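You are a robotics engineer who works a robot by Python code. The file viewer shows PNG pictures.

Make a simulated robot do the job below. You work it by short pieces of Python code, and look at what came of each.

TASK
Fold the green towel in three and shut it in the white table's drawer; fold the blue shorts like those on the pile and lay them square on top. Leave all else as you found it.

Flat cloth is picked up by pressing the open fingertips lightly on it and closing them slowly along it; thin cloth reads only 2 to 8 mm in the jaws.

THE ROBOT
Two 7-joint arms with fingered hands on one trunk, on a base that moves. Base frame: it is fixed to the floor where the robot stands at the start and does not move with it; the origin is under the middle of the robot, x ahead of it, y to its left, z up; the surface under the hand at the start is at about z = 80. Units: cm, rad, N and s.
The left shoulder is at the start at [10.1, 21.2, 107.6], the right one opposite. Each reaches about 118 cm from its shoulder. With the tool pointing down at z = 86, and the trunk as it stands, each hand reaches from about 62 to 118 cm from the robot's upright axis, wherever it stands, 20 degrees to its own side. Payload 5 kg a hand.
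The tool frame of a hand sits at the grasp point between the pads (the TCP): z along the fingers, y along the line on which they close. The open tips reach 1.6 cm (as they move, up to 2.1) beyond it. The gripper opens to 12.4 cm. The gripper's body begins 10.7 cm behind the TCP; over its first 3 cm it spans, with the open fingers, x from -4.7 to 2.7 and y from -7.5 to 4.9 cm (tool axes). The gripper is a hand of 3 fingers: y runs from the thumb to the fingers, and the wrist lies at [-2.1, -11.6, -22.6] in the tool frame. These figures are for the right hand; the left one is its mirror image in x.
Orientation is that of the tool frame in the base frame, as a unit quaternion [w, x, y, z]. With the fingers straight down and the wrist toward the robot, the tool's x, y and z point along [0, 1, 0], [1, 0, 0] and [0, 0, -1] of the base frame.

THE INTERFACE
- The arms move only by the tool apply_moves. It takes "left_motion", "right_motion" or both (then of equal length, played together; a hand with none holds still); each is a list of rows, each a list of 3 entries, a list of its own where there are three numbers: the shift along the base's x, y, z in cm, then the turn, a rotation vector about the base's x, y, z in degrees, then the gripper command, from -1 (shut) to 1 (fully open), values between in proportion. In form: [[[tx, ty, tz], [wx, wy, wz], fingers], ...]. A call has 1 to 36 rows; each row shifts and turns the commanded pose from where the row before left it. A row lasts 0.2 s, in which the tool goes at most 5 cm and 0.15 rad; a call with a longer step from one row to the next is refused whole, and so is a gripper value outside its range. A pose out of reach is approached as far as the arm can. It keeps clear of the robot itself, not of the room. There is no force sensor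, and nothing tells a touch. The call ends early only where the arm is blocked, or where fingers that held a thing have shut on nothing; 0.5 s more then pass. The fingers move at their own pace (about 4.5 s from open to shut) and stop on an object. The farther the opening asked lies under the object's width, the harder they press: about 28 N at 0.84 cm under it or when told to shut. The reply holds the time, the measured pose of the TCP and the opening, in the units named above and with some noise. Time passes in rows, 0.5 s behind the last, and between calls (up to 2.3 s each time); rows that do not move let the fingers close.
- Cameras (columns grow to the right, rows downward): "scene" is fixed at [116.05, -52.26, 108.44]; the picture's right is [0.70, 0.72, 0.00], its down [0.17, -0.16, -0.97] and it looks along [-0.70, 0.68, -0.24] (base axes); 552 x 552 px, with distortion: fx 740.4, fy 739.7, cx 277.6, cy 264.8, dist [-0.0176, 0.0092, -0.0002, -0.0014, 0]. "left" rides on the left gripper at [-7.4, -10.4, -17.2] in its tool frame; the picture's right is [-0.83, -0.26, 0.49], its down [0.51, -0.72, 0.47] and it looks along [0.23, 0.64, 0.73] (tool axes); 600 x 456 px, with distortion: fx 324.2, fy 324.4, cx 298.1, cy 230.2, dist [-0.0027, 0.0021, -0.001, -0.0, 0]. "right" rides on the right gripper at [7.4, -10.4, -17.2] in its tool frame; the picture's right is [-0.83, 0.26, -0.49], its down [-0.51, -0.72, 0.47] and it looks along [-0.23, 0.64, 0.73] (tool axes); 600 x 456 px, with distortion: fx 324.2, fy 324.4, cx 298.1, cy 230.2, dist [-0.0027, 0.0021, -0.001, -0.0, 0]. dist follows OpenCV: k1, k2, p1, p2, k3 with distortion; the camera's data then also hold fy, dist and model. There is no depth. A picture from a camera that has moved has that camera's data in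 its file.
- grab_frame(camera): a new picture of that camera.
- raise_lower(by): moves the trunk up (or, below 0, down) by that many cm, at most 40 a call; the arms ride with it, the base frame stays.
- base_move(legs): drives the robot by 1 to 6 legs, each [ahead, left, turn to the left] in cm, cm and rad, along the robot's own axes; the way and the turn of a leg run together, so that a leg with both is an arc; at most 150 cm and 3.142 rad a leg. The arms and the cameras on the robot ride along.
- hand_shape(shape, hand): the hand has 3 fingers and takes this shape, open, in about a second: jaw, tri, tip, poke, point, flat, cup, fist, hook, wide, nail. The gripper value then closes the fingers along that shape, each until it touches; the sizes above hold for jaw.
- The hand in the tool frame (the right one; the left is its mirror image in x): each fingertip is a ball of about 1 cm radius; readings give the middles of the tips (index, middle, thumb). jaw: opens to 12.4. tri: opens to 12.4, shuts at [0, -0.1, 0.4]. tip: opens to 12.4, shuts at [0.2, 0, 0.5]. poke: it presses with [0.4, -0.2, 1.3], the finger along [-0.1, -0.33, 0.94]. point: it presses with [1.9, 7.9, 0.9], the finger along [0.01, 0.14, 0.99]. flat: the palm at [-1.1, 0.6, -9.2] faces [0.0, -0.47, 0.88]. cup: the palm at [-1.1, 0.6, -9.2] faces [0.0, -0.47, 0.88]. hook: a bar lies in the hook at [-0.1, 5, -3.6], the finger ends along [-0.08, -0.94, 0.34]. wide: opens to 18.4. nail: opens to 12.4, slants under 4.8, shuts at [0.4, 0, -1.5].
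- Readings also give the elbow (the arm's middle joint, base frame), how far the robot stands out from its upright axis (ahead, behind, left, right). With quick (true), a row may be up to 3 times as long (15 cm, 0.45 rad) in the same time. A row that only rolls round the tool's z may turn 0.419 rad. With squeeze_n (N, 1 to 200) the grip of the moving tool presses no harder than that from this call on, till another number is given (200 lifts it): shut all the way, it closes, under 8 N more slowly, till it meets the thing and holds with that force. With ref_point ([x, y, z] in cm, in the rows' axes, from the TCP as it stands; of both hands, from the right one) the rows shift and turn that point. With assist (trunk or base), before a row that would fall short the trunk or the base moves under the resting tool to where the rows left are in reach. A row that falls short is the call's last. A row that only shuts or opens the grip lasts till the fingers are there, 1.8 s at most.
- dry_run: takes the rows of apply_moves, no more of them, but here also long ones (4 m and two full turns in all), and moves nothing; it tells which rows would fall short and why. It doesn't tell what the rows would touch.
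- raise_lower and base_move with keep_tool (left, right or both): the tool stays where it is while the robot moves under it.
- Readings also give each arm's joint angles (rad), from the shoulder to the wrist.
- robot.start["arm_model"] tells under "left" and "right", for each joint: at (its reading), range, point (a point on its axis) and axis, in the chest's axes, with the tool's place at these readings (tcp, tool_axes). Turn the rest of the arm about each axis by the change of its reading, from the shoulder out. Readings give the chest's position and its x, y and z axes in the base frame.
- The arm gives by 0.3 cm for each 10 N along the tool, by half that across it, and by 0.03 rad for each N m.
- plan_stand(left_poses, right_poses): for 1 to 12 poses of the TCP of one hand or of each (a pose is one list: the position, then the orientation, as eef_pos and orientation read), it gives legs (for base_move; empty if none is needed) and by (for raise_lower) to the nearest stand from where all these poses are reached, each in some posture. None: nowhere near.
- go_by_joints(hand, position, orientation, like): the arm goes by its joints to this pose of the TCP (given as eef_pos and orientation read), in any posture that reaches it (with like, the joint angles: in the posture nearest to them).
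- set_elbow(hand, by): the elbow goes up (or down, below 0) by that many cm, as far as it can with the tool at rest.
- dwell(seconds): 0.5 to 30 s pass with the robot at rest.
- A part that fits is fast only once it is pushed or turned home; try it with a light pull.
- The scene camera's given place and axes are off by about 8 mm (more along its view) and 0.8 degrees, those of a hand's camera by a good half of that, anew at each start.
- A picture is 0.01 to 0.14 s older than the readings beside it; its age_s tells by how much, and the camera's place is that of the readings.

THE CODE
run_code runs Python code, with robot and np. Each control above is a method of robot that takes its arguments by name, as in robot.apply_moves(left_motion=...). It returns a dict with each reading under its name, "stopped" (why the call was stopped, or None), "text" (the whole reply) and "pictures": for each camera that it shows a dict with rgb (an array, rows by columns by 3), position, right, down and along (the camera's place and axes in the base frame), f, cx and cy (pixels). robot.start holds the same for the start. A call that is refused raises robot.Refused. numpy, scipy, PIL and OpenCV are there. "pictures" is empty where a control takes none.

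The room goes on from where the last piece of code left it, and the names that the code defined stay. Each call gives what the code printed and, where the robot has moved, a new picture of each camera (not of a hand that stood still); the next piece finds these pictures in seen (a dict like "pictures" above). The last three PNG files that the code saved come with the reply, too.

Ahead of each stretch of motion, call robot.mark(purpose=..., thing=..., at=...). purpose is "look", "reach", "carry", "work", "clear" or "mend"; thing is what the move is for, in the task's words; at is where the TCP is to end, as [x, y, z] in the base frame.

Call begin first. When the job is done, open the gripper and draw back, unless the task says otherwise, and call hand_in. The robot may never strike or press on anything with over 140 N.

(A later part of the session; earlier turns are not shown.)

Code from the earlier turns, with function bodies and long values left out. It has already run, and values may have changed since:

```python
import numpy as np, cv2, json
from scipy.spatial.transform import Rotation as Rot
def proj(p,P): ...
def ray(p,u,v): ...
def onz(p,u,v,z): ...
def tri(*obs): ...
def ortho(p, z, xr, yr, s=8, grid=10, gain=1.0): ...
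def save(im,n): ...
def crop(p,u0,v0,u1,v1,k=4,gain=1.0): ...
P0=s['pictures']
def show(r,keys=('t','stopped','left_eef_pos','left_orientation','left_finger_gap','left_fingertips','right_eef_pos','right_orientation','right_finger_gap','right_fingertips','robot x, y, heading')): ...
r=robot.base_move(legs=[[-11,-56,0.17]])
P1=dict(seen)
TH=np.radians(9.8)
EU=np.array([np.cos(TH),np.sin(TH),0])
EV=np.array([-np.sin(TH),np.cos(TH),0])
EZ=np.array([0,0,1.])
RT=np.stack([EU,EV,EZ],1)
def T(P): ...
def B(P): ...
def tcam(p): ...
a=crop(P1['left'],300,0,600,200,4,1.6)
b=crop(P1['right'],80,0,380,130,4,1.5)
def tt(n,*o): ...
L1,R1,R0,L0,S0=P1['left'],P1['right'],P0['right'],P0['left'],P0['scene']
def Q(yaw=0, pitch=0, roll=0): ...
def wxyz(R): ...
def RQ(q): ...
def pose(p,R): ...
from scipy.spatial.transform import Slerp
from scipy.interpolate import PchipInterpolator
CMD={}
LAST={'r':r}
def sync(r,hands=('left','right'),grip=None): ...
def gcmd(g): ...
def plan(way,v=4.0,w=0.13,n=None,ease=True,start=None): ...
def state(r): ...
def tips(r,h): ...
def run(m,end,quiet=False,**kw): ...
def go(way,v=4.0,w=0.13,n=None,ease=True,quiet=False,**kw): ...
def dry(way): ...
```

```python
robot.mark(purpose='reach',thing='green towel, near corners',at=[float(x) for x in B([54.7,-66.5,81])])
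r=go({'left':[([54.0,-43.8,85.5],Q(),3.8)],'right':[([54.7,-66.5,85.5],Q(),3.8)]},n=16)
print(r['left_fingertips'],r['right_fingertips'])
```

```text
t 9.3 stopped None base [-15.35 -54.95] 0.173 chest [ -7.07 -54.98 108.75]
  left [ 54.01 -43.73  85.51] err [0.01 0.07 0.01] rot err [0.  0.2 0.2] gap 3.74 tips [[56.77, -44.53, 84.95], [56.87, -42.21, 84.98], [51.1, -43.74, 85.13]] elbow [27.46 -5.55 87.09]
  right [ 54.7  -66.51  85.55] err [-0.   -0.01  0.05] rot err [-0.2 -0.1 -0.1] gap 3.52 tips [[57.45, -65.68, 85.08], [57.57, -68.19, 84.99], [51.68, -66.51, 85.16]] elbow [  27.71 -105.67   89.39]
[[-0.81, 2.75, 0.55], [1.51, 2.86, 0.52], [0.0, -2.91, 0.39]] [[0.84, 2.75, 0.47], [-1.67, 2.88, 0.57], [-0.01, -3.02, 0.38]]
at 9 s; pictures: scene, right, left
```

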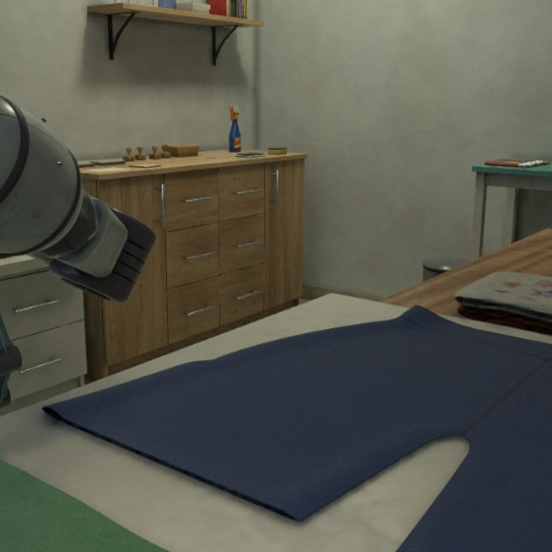

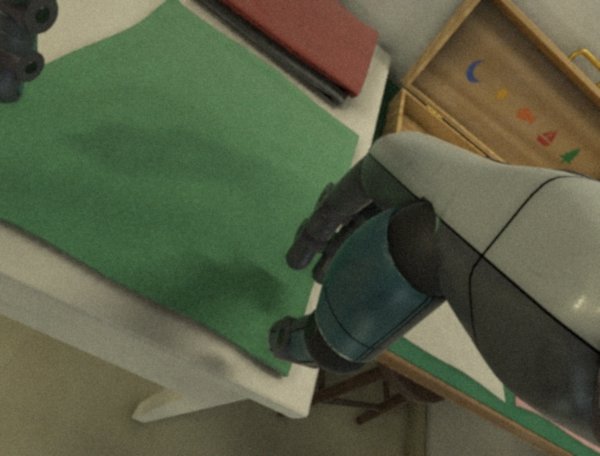

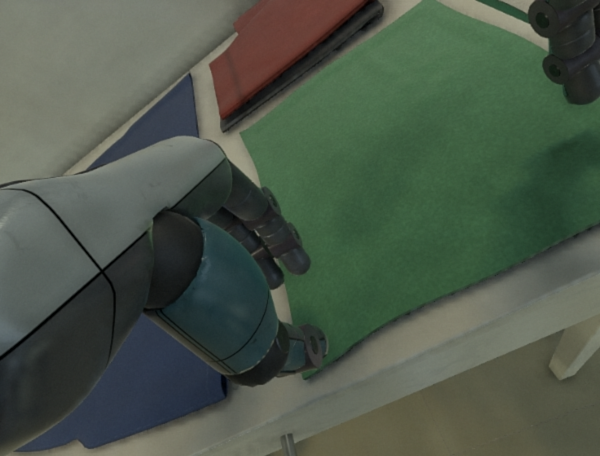

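```python
P2=dict(seen);L2,R2=P2['left'],P2['right']
def both(P,z,ur,vr,s=12,gain=1.5,grid=5,n='o.png'):
    save(np.hstack([ortho(tcam(P[c]),z,ur,vr,s=s,gain=gain,grid=grid) for c in('left','right')]),n)
both(P2,79.6,(45,125),(-78,-30),s=13)
save(crop(L2,180,0,480,160,4,1.7),'c1.png')
save(crop(R2,140,0,440,160,4,1.7),'c2.png')
tt('far-left',(L2,240,134),(R2,173,-3),(L1,384.3,86.5))
tt('far-right',(R2,359,136),(R1,270,102),(L2,429,-3))
tt('near-right',(R2,286,377),(R1,160,252))
tt('near-left',(L2,305,381),(L1,512,227))
tt('table corner',(R2,309,414),(R1,172,284))
```

```text
far-left [ 85.8  -41.07  79.4 ] [0.72, 0.71, 0.23]
far-right [ 86.9  -70.49  78.79] [0.48, 0.18, 0.41]
near-right [ 51.58 -69.49  80.17] [0.23, 0.23]
near-left [ 50.81 -40.49  79.98] [0.06, 0.06]
table corner [ 49.79 -72.18  79.54] [0.09, 0.09]
at 9 s; pictures: o.png, c1.png, c2.png
```

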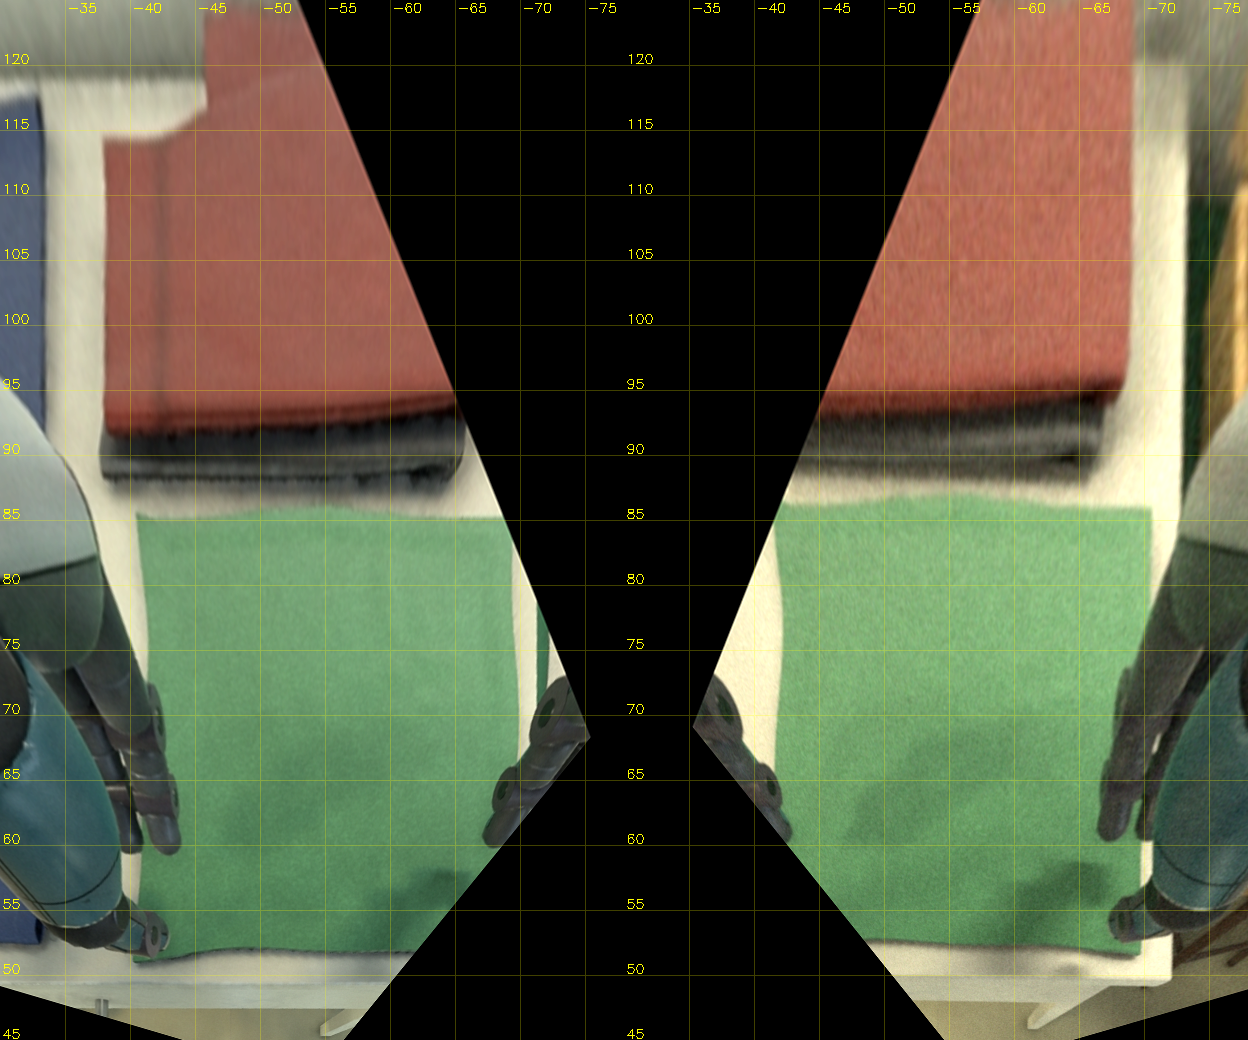

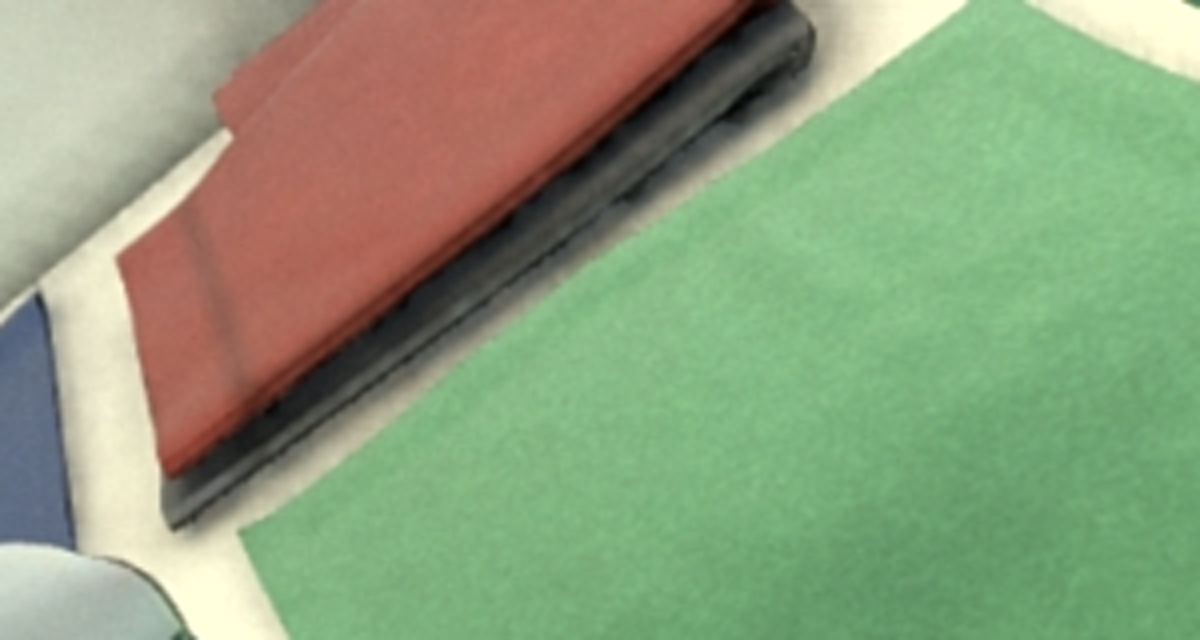

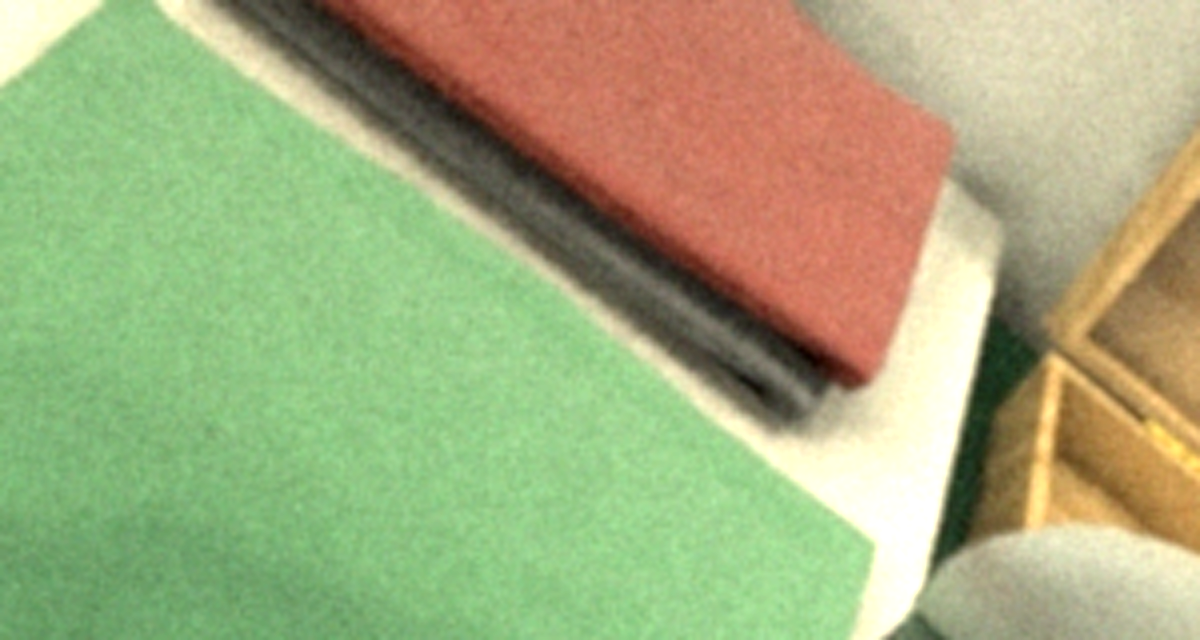

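```python
r=go({'left':[([54.5,-43.8,81.3],None,None)],'right':[([54.85,-66.4,81.3],None,None)]},n=5)
print(r['left_fingertips'],r['right_fingertips'])
for k in range(4):
    dz=[(np.array(r[h+'_eef_pos'])@RT-CMD[h]['p'])[2] for h in('left','right')]
    way={h:[(CMD[h]['p']-[0,0,0.25 if d<0.13 else 0],None,None)] for h,d in zip(('left','right'),dz)}
    if min(dz)>=0.13: break
    r=go(way,n=1)
    print(r['left_fingertips'],r['right_fingertips'])
```

```text
t 10.8 stopped None base [-15.35 -54.95] 0.173 chest [ -7.25 -54.98 108.96]
  left [ 54.43 -43.71  81.69] err [-0.07  0.09  0.39] rot err [-0.  -0.3  0.2] gap 3.81 tips [[57.19, -44.51, 81.16], [57.29, -42.2, 81.27], [51.53, -43.72, 81.28]] elbow [25.89 -5.27 85.42]
  right [ 54.81 -66.43  81.91] err [-0.04 -0.03  0.61] rot err [ 0.  -0.4 -0.3] gap 3.66 tips [[57.57, -65.6, 81.46], [57.69, -68.11, 81.36], [51.8, -66.42, 81.51]] elbow [  26.26 -105.93   87.6 ]
[[-0.81, 2.75, 0.55], [1.5, 2.86, 0.44], [0.0, -2.91, 0.39]] [[0.84, 2.75, 0.47], [-1.67, 2.88, 0.57], [-0.01, -3.02, 0.38]]
at 11 s; pictures: scene, right, left
```

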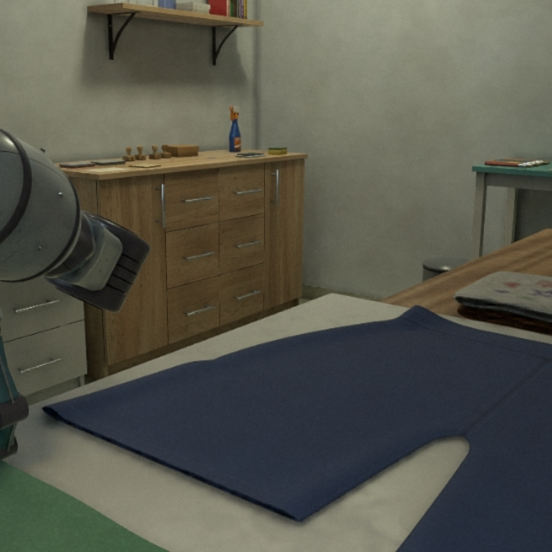

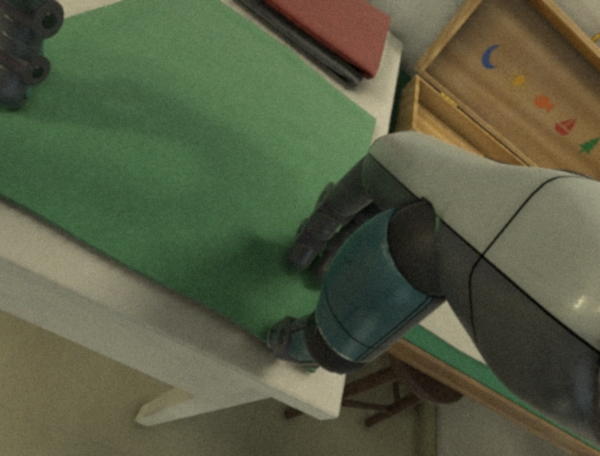

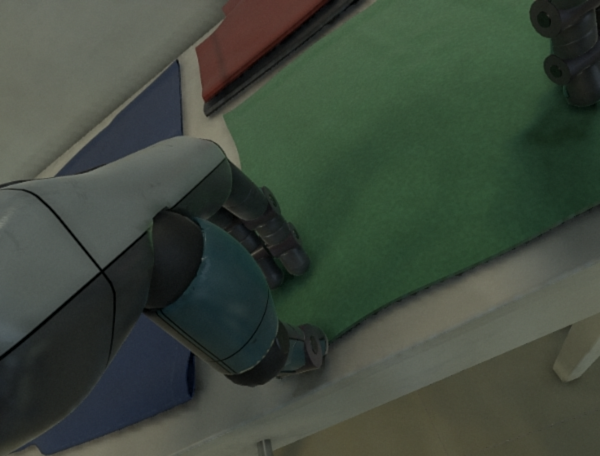

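```python
def pinch(zs,g0,shift={},step=0.45,**kw):
    m={};end={}
    gs=list(np.arange(g0-step,1.3,-step))+[0,0,0]
    for h,z in zs.items():
        sh=np.array(shift.get(h,[0,0,0]),float); rows=[]
        for i,g in enumerate(gs):
            d=np.array([0,0,z-CMD[h]['p'][2]]) if i==0 else np.zeros(3)
            d=d+sh/len(gs)
            rows.append([[float(x) for x in B(d)],[0,0,0],gcmd(g)])
        m[h+'_motion']=rows; p=CMD[h]['p'].copy();p[2]=z
        end[h]={'p':p+sh,'R':CMD[h]['R'],'g':0}
    return run(m,end,**kw)
robot.mark(purpose='work',thing='green towel, first fold',at=[float(x) for x in B([72,-66.5,83])])
r=pinch({'left':81.4,'right':81.6},3.8)
print(r['left_fingertips'],r['right_fingertips'])
```

```text
t 13.1 stopped None base [-15.35 -54.94] 0.173 chest [ -7.18 -54.98 108.95]
  left [ 54.49 -43.68  81.67] err [-0.01  0.12  0.27] rot err [-0.1 -0.2  0.2] gap 0.75 tips [[55.82, -44.63, 81.2], [55.54, -42.16, 81.51], [53.93, -43.98, 81.62]] elbow [25.9  -5.19 85.42]
  right [ 54.78 -66.4   81.88] err [-0.07 -0.    0.28] rot err [ 0.2 -0.1 -0.1] gap 0.85 tips [[56.19, -65.43, 81.39], [55.92, -68.01, 81.54], [54.21, -66.15, 81.76]] elbow [  26.26 -105.93   87.6 ]
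[[-0.95, 1.33, 0.48], [1.52, 1.05, 0.16], [-0.3, -0.56, 0.05]] [[0.97, 1.41, 0.5], [-1.61, 1.15, 0.34], [0.25, -0.57, 0.12]]
at 13 s; pictures: scene, right, left
```

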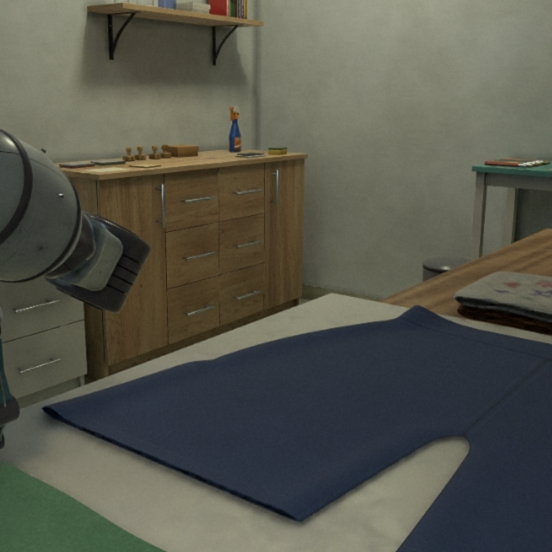

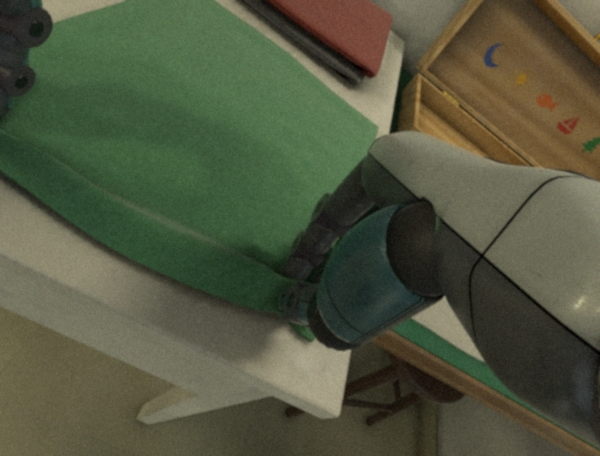

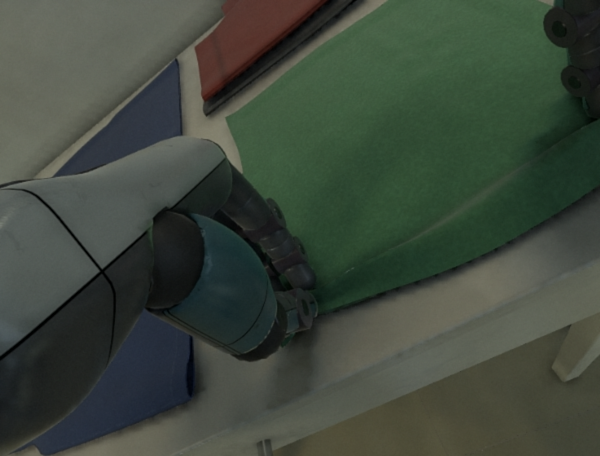

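```python
pts=[(57,85.1,-4),(61,88.6,-10),(65.5,90,-16),(69.3,88,-20),(69.3,85,-20)]
way={'left':[([u-0.2,-43.8,z-0.1],Q(0,p),None) for u,z,p in pts],'right':[([u+0.2,-66.4,z+0.1],Q(0,p),None) for u,z,p in pts]}
dry(way)
```

```text
every row is in reach
left fingertips at the last pose, as now bent (base frame): [[76.8, -32.1, 84.0], [76.1, -29.7, 84.4], [75.0, -31.7, 85.0]]
right fingertips at the last pose, as now bent (base frame): [[80.7, -52.5, 84.2], [80.9, -55.0, 84.5], [79.1, -53.5, 85.3]]
at 13 s; pictures: scene
```

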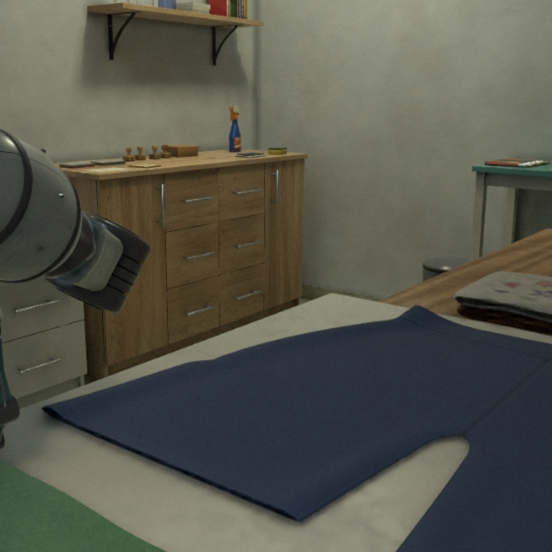

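```python
r=go(way,v=2.2)
print(r['left_joint angles'],r['right_joint angles'])
P={c:robot.grab_frame(camera=c)['pictures'][c] for c in('left','right')}
both(P,80,(45,100),(-78,-30),s=13)
```

```text
t 16.1 stopped None base [-15.34 -54.95] 0.173 chest [ -7.06 -54.98 108.94]
  left [ 69.12 -43.81  84.82] err [ 0.02 -0.01 -0.08] rot err [0.  0.2 0. ] gap 0.27 tips [[70.16, -44.57, 83.91], [69.77, -42.38, 84.32], [68.32, -44.02, 84.83]] elbow [ 35.78 -13.29  94.51]
  right [ 69.49 -66.48  85.14] err [-0.01 -0.08  0.04] rot err [ 0.1 -0.2  0.1] gap 0.53 tips [[70.54, -65.69, 84.32], [70.28, -68.1, 84.53], [68.77, -66.24, 85.3]] elbow [ 35.88 -97.74  96.41]
[1.852, 0.503, -0.96, 1.51, 0.984, -1.756, 0.771] [1.899, 0.534, -1.03, 1.504, -2.103, 1.709, -2.351]
at 16 s; pictures: scene, right, left, o.png
```

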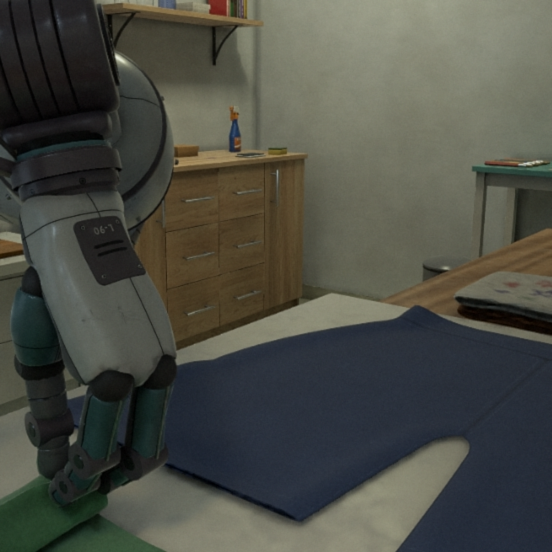

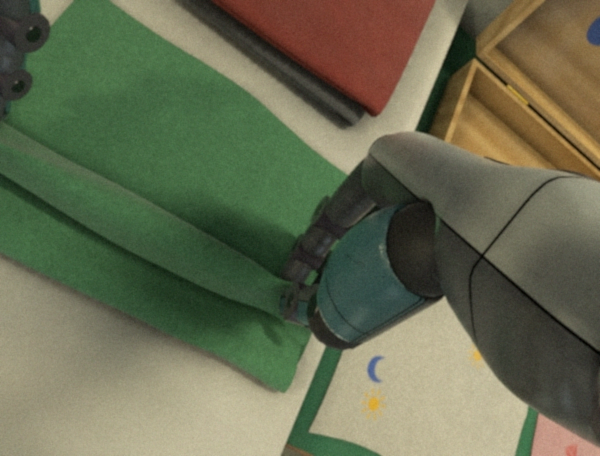

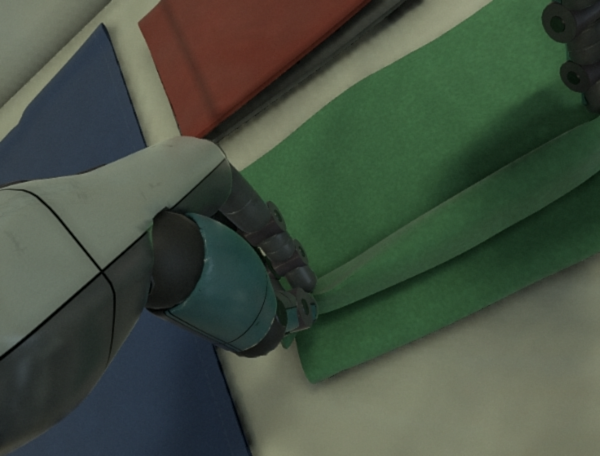

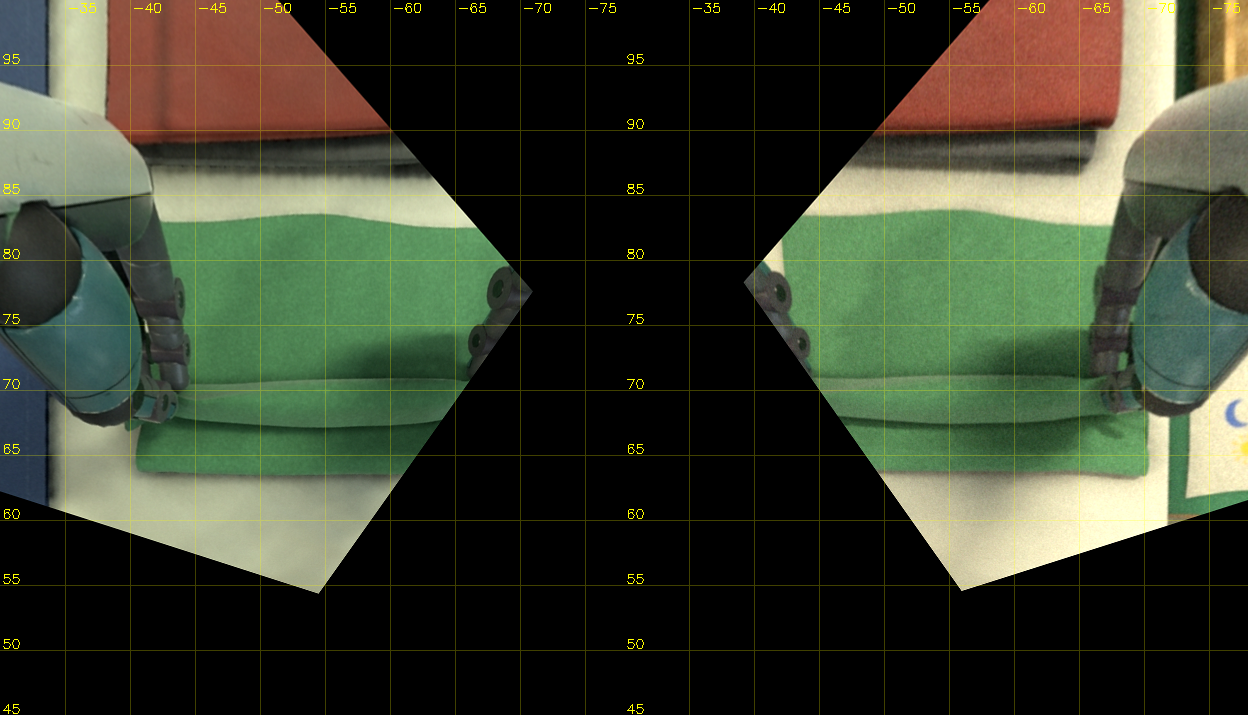

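```python
def two(u,z,p=0,g=None,vl=-43.8,vr=-66.4,du=0.0):
    return ([u-du,vl,z-0.1],Q(0,p),g),([u+du,vr,z+0.1],Q(0,p),g)
def W(*ws): return {'left':[w[0] for w in ws],'right':[w[1] for w in ws]}
r=go(W(two(66.0,82.9,-14)),v=1.5,quiet=True)
robot.mark(purpose='clear',thing='green towel, first fold',at=[float(x) for x in B([70,-66.4,86])])
r=go(W(two(66.5,82.9,-10,5.0)),n=8,ease=False)
Pa={c:robot.grab_frame(camera=c)['pictures'][c] for c in('left','right','scene')}
save(np.hstack([Pa['left']['rgb'],Pa['right']['rgb']]),'a.png')
```

```text
t 19.6 stopped None base [-15.34 -54.95] 0.173 chest [ -7.13 -55.   108.76]
  left [ 66.55 -43.8   83.04] err [0.05 0.   0.24] rot err [0.1 0.  0. ] gap 5.03 tips [[69.89, -44.61, 81.96], [69.93, -42.17, 81.99], [62.92, -43.8, 83.4]] elbow [32.77 -9.43 92.19]
  right [ 66.52 -66.48  83.22] err [ 0.02 -0.08  0.22] rot err [ 0.1 -0.2 -0. ] gap 5.08 tips [[69.91, -65.63, 82.06], [69.91, -68.08, 82.04], [62.96, -66.48, 83.44]] elbow [  32.75 -101.75   94.  ]
at 20 s; pictures: scene, right, left, a.png
```

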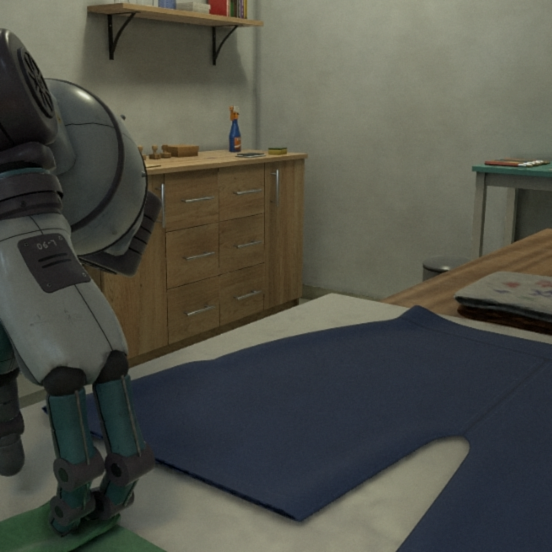

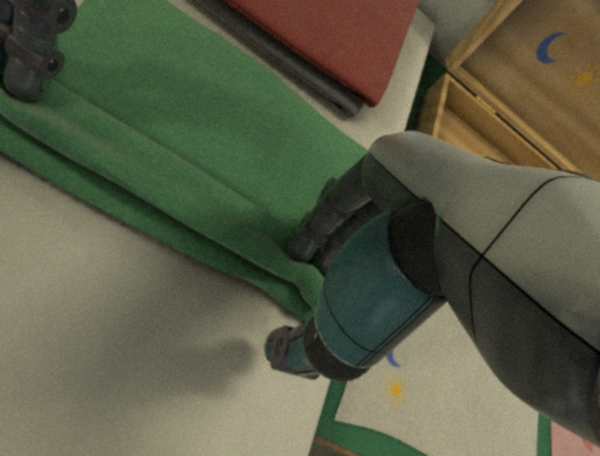

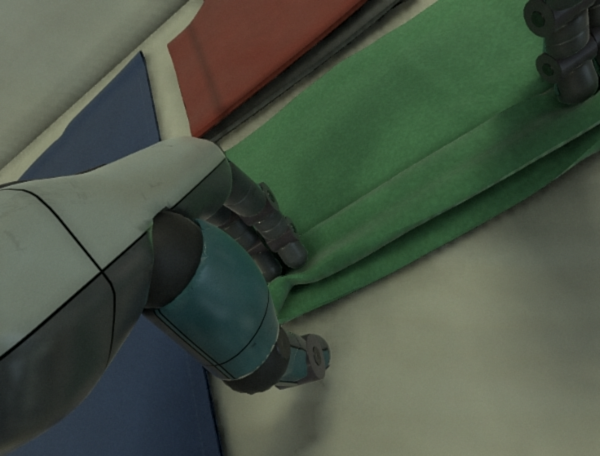

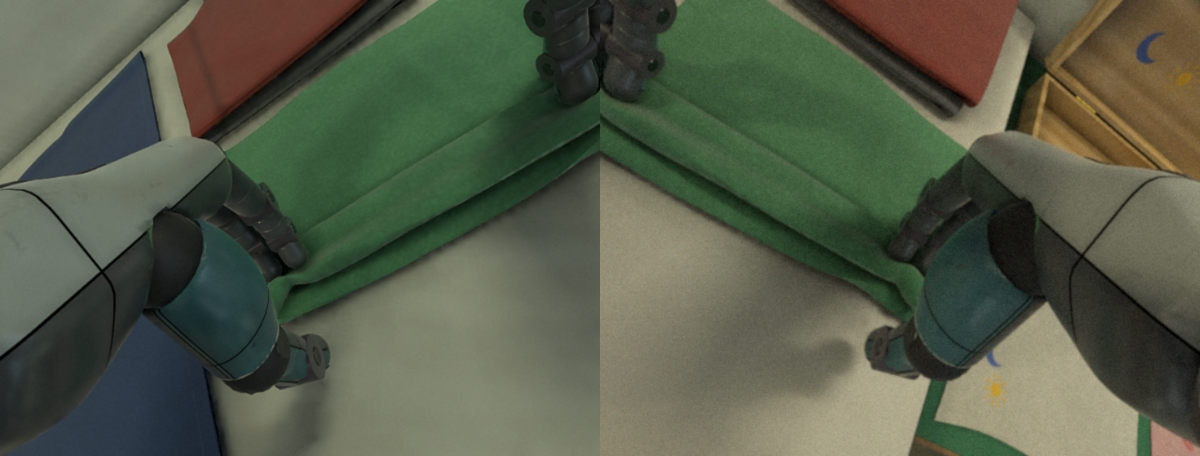

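```python
both(Pa,80.5,(52,92),(-75,-35),s=16,gain=1.8)
save(np.vstack([crop(Pa['left'],240,130,540,350,4,1.9),crop(Pa['scene'],0,462,300,552,4,2.0)]),'c1.png')
save(crop(Pa['right'],60,130,360,350,4,1.9),'c2.png')
```

```text
at 20 s; pictures: o.png, c1.png, c2.png
```

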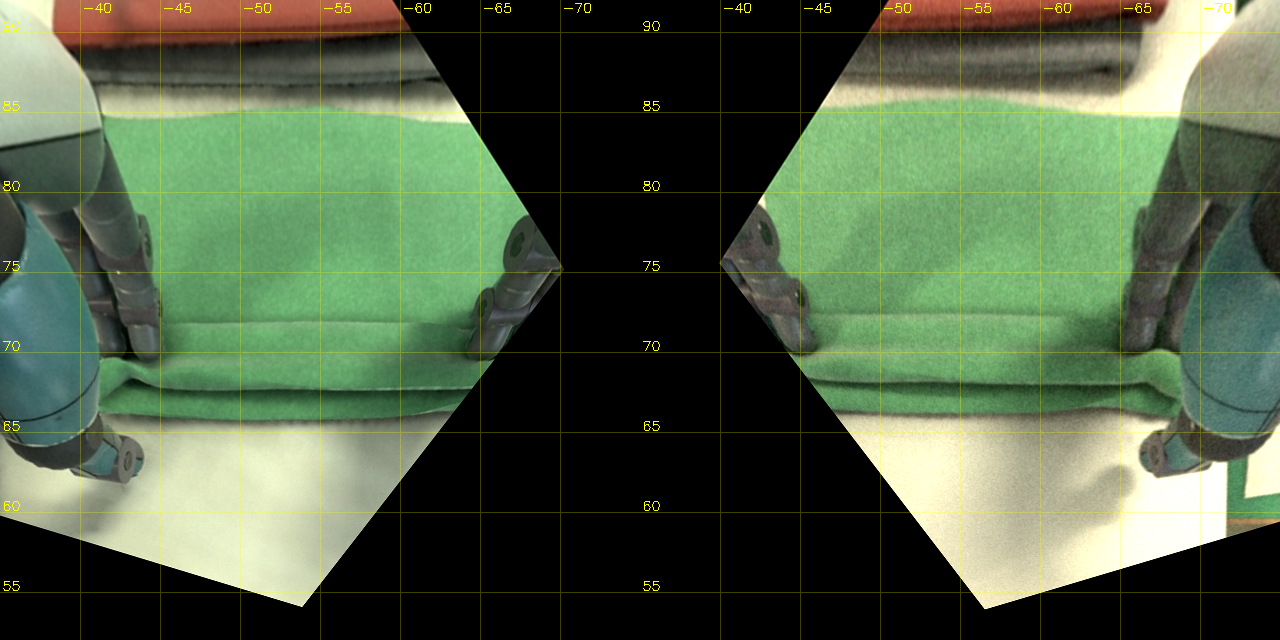

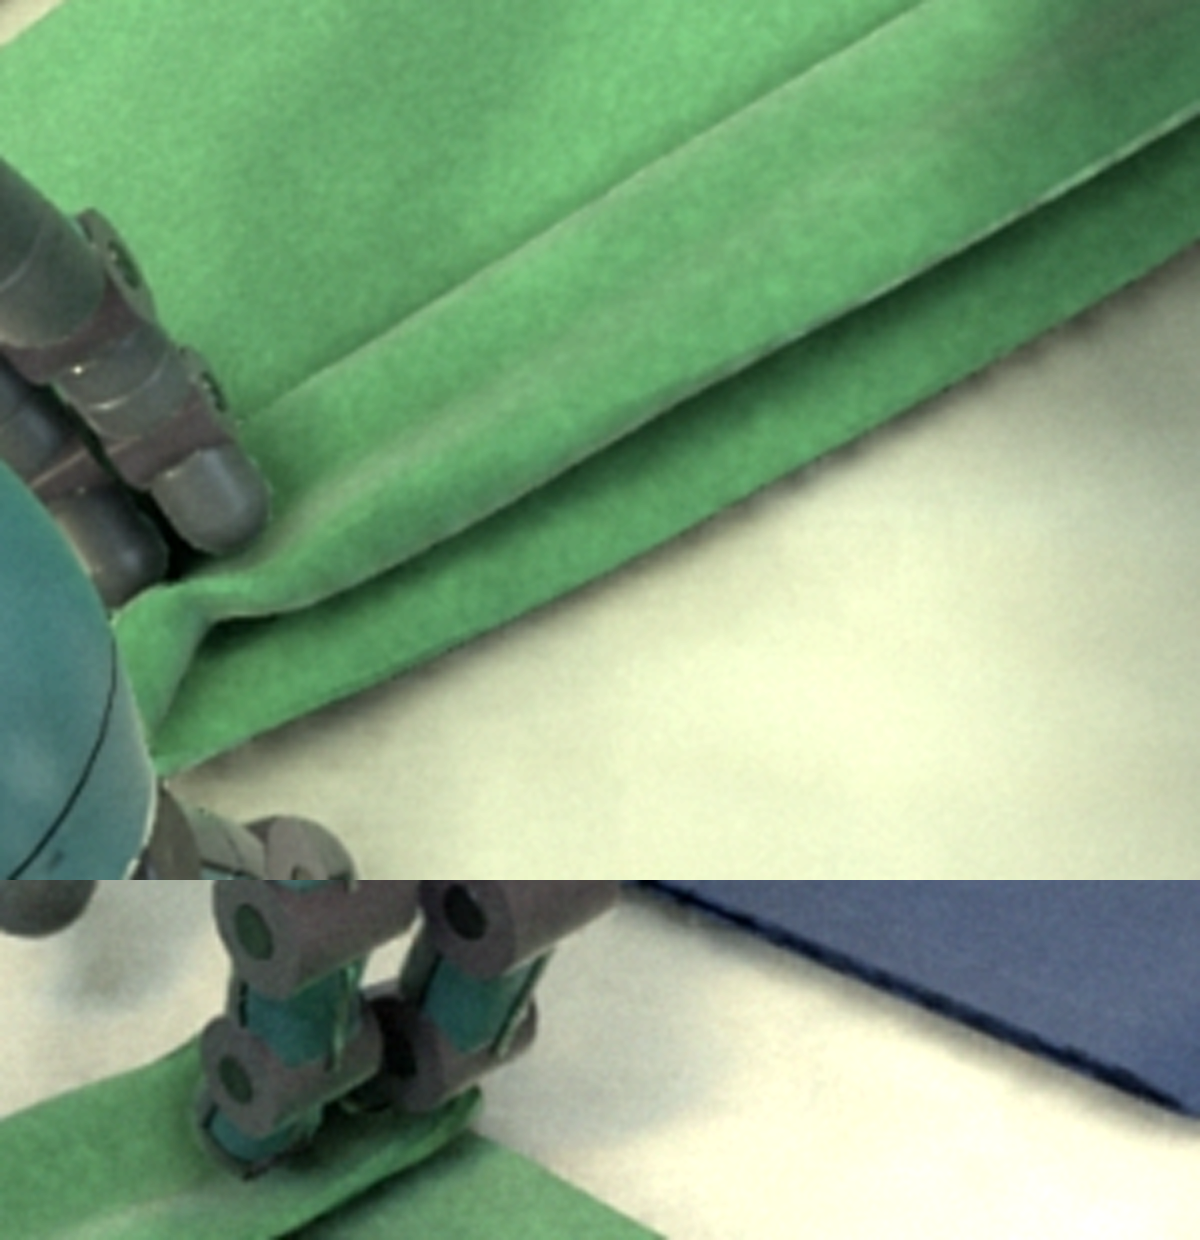

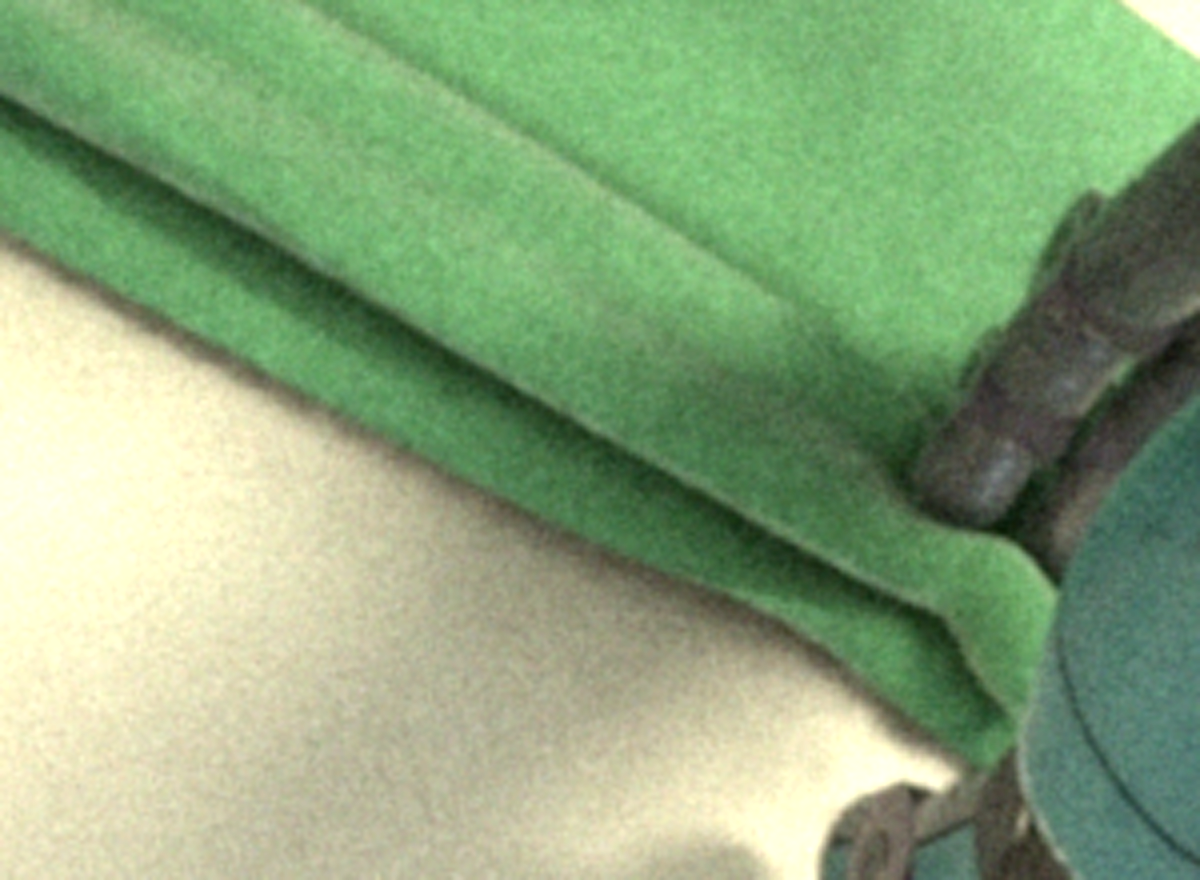

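```python
S=tcam(Pa['scene']);Lc=tcam(Pa['left']);Rc=tcam(Pa['right'])
tp=tips(r,'left');print(tp,proj(S,tp),proj(Lc,tp),proj(Rc,tp),proj(Rc,tips(r,'right')),proj(Lc,tips(r,'right')))
print(Lc['position'],Rc['position'],S['position'])
im=crop(Pa['scene'],0,412,170,552,7,2.0)
for q in proj(S,tp): cv2.circle(im,(int((q[0]+.5)*7),int((q[1]-412+.5)*7)),int(740/52*7),(255,0,0),1)
for z,u,col in[(81,67.5,(255,255,0)),(82,67.1,(0,255,255)),(83,66.7,(255,0,255))]:
    q=proj(S,np.array([[u,v,z] for v in np.linspace(-52,-40,13)]))
    for a in q: cv2.circle(im,(int((a[0]+.5)*7),int((a[1]-412+.5)*7)),3,col,-1)
save(im,'c1.png')
```

```text
[[ 69.8908444  -44.61075001  81.96059956]
 [ 69.93344477 -42.17077141  81.98869993]
 [ 62.92315691 -43.79971276  83.39518996]] [[ 74.62309104 508.56001972]
 [104.32638551 492.08850756]
 [ 17.89622492 452.57259737]] [[292.93841543 253.93441377]
 [265.22697836 269.64345336]
 [310.44987959 353.50850014]] [[  -2.74219893   73.66568873]
 [ -48.48752445   45.63226821]
 [-168.42007662  126.21692051]] [[301.03072931 251.55378579]
 [328.31554855 267.63004702]
 [284.16121156 349.46614792]] [[599.17508089  69.78410971]
 [646.15165037  41.67684756]
 [769.64710074 121.94289327]]
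[ 59.32834514 -51.21559102 101.72      ] [ 59.14647142 -59.20116062 102.        ] [105.46143819 -71.25022915 108.44      ]
at 20 s; pictures: c1.png
```

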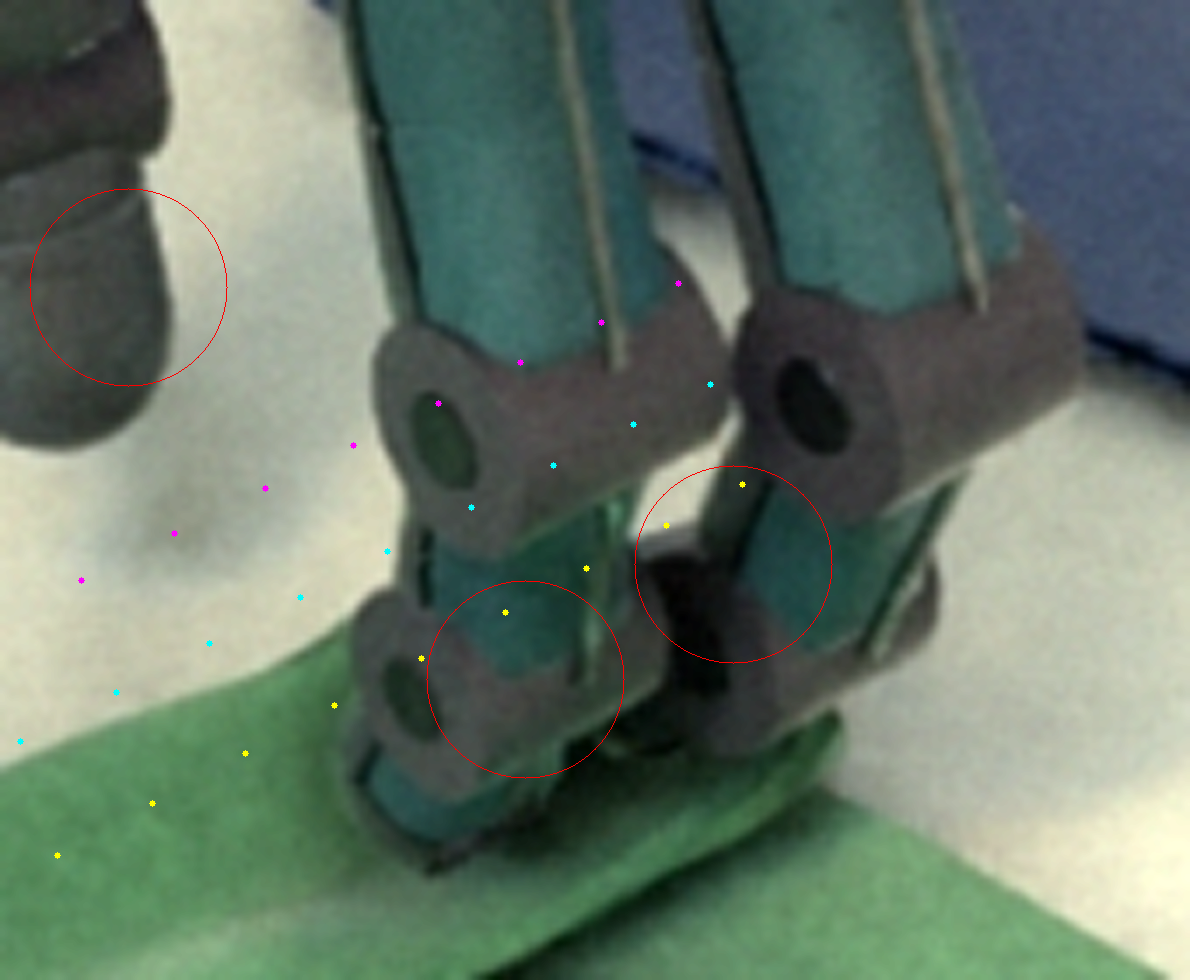

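```python
def rows_from(seq):
    m={};end={}
    for h,sq in seq.items():
        p,R=CMD[h]['p'],CMD[h]['R'];rows=[]
        for p2,R2,g in sq:
            p2=np.array(p2,float)
            rows.append([[float(x) for x in B(p2-p)],[float(x) for x in np.degrees((R2*R.inv()).as_rotvec())],gcmd(g)]);p,R=p2,R2
        m[h+'_motion']=rows;end[h]={'p':p,'R':R,'g':g}
    return m,end
def pics(cs=('left','right','scene')): return {c:robot.grab_frame(camera=c)['pictures'][c] for c in cs}
robot.mark(purpose='mend',thing='green towel, pleated flap',at=[float(x) for x in B([56,-66.4,84])])
gs=[4.6,4.15,3.7,3.25,2.8,2.35,1.9,1.45,0,0,0]; ge=[4.6,4.15,3.7,3.25,2.8,2.35,1.9,1.45,0.95,0.5,0.4]
ps=np.interp(np.arange(11),[-1,4],[-10,-2])
seq={}
for h,v,z in(('left',-43.8,81.95),('right',-66.4,82.05)):
    seq[h]=[(np.array([69.9,v,z])-Q(0,p).apply([0,e/2+0.95,0.5])@RT,Q(0,p),g) for g,e,p in zip(gs,ge,ps)]
r=run(*rows_from(seq)); print(r['left_fingertips'],r['right_fingertips'])
P=pics()
save(np.hstack([crop(P['left'],220,180,420,380,3,1.9),crop(P['right'],180,180,380,380,3,1.9)]),'c1.png')
```

```text
t 22.3 stopped None base [-15.34 -54.95] 0.173 chest [ -7.13 -54.99 108.77]
  left [ 68.7  -43.79  82.66] err [-0.07  0.01  0.17] rot err [ 0.3  0.  -0.1] gap 0.0 tips [[69.74, -44.54, 82.08], [69.43, -42.21, 82.18], [67.24, -43.78, 82.32]] elbow [32.07 -8.79 91.31]
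  right [ 68.67 -66.45  82.83] err [-0.1  -0.05  0.24] rot err [-0.1 -0.3 -0.1] gap 0.0 tips [[69.21, -65.53, 82.22], [69.29, -68.04, 82.24], [67.03, -66.57, 82.42]] elbow [  32.13 -102.46   93.4 ]
[[-0.75, 1.06, 0.54], [1.58, 0.74, 0.46], [0.01, -1.45, 0.39]] [[0.92, 0.55, 0.59], [-1.59, 0.64, 0.57], [-0.13, -1.63, 0.46]]
at 22 s; pictures: scene, right, left, c1.png
```

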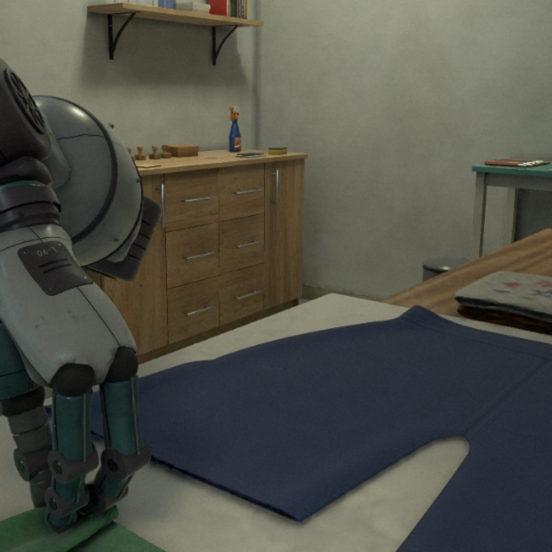

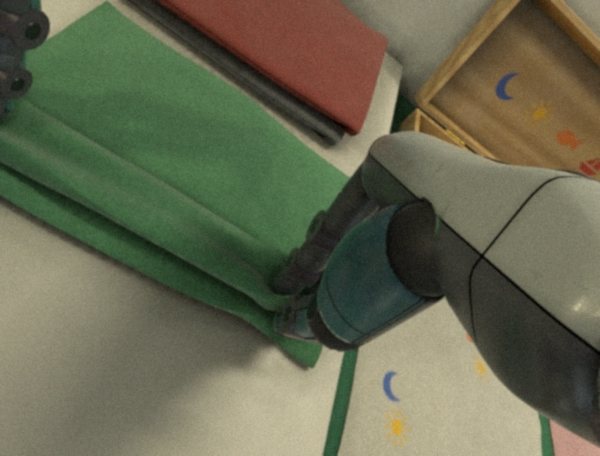

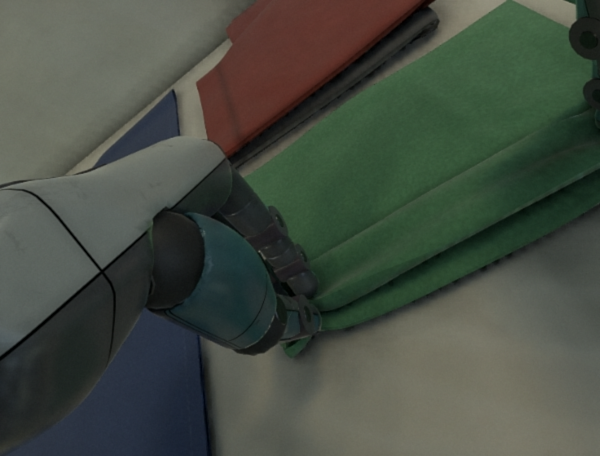

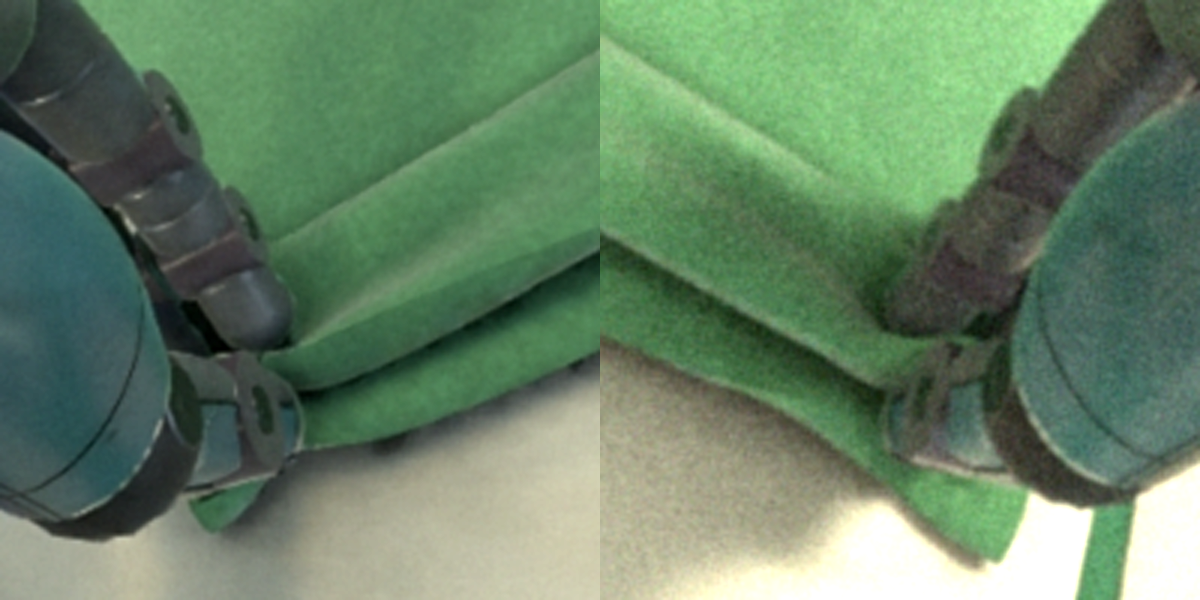

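```python
r=go(W(two(68.2,84.3,0),two(65.5,86,0)),v=1.5); print(r['left_fingertips'],r['right_fingertips'])
P=pics()
save(np.hstack([crop(P['left'],220,180,420,380,3,1.9),crop(P['right'],180,180,380,380,3,1.9)]),'c1.png')
```

```text
t 24.5 stopped None base [-15.35 -54.95] 0.173 chest [ -7.1  -54.99 108.8 ]
  left [ 65.46 -43.8   85.88] err [-0.04 -0.   -0.02] rot err [-0.  -0.2  0.2] gap 0.0 tips [[66.31, -44.4, 85.3], [65.84, -42.11, 85.43], [64.4, -43.69, 85.43]] elbow [31.24 -7.12 92.21]
  right [ 65.37 -66.44  86.16] err [-0.13 -0.04  0.06] rot err [ 0.   0.  -0.2] gap 0.0 tips [[65.82, -65.65, 85.57], [65.74, -68.04, 85.74], [63.96, -66.66, 85.63]] elbow [  31.39 -103.86   94.1 ]
[[-0.6, 0.85, 0.58], [1.69, 0.38, 0.45], [0.11, -1.06, 0.45]] [[0.79, 0.45, 0.59], [-1.6, 0.38, 0.42], [-0.23, -1.4, 0.53]]
at 25 s; pictures: scene, right, left, c1.png
```

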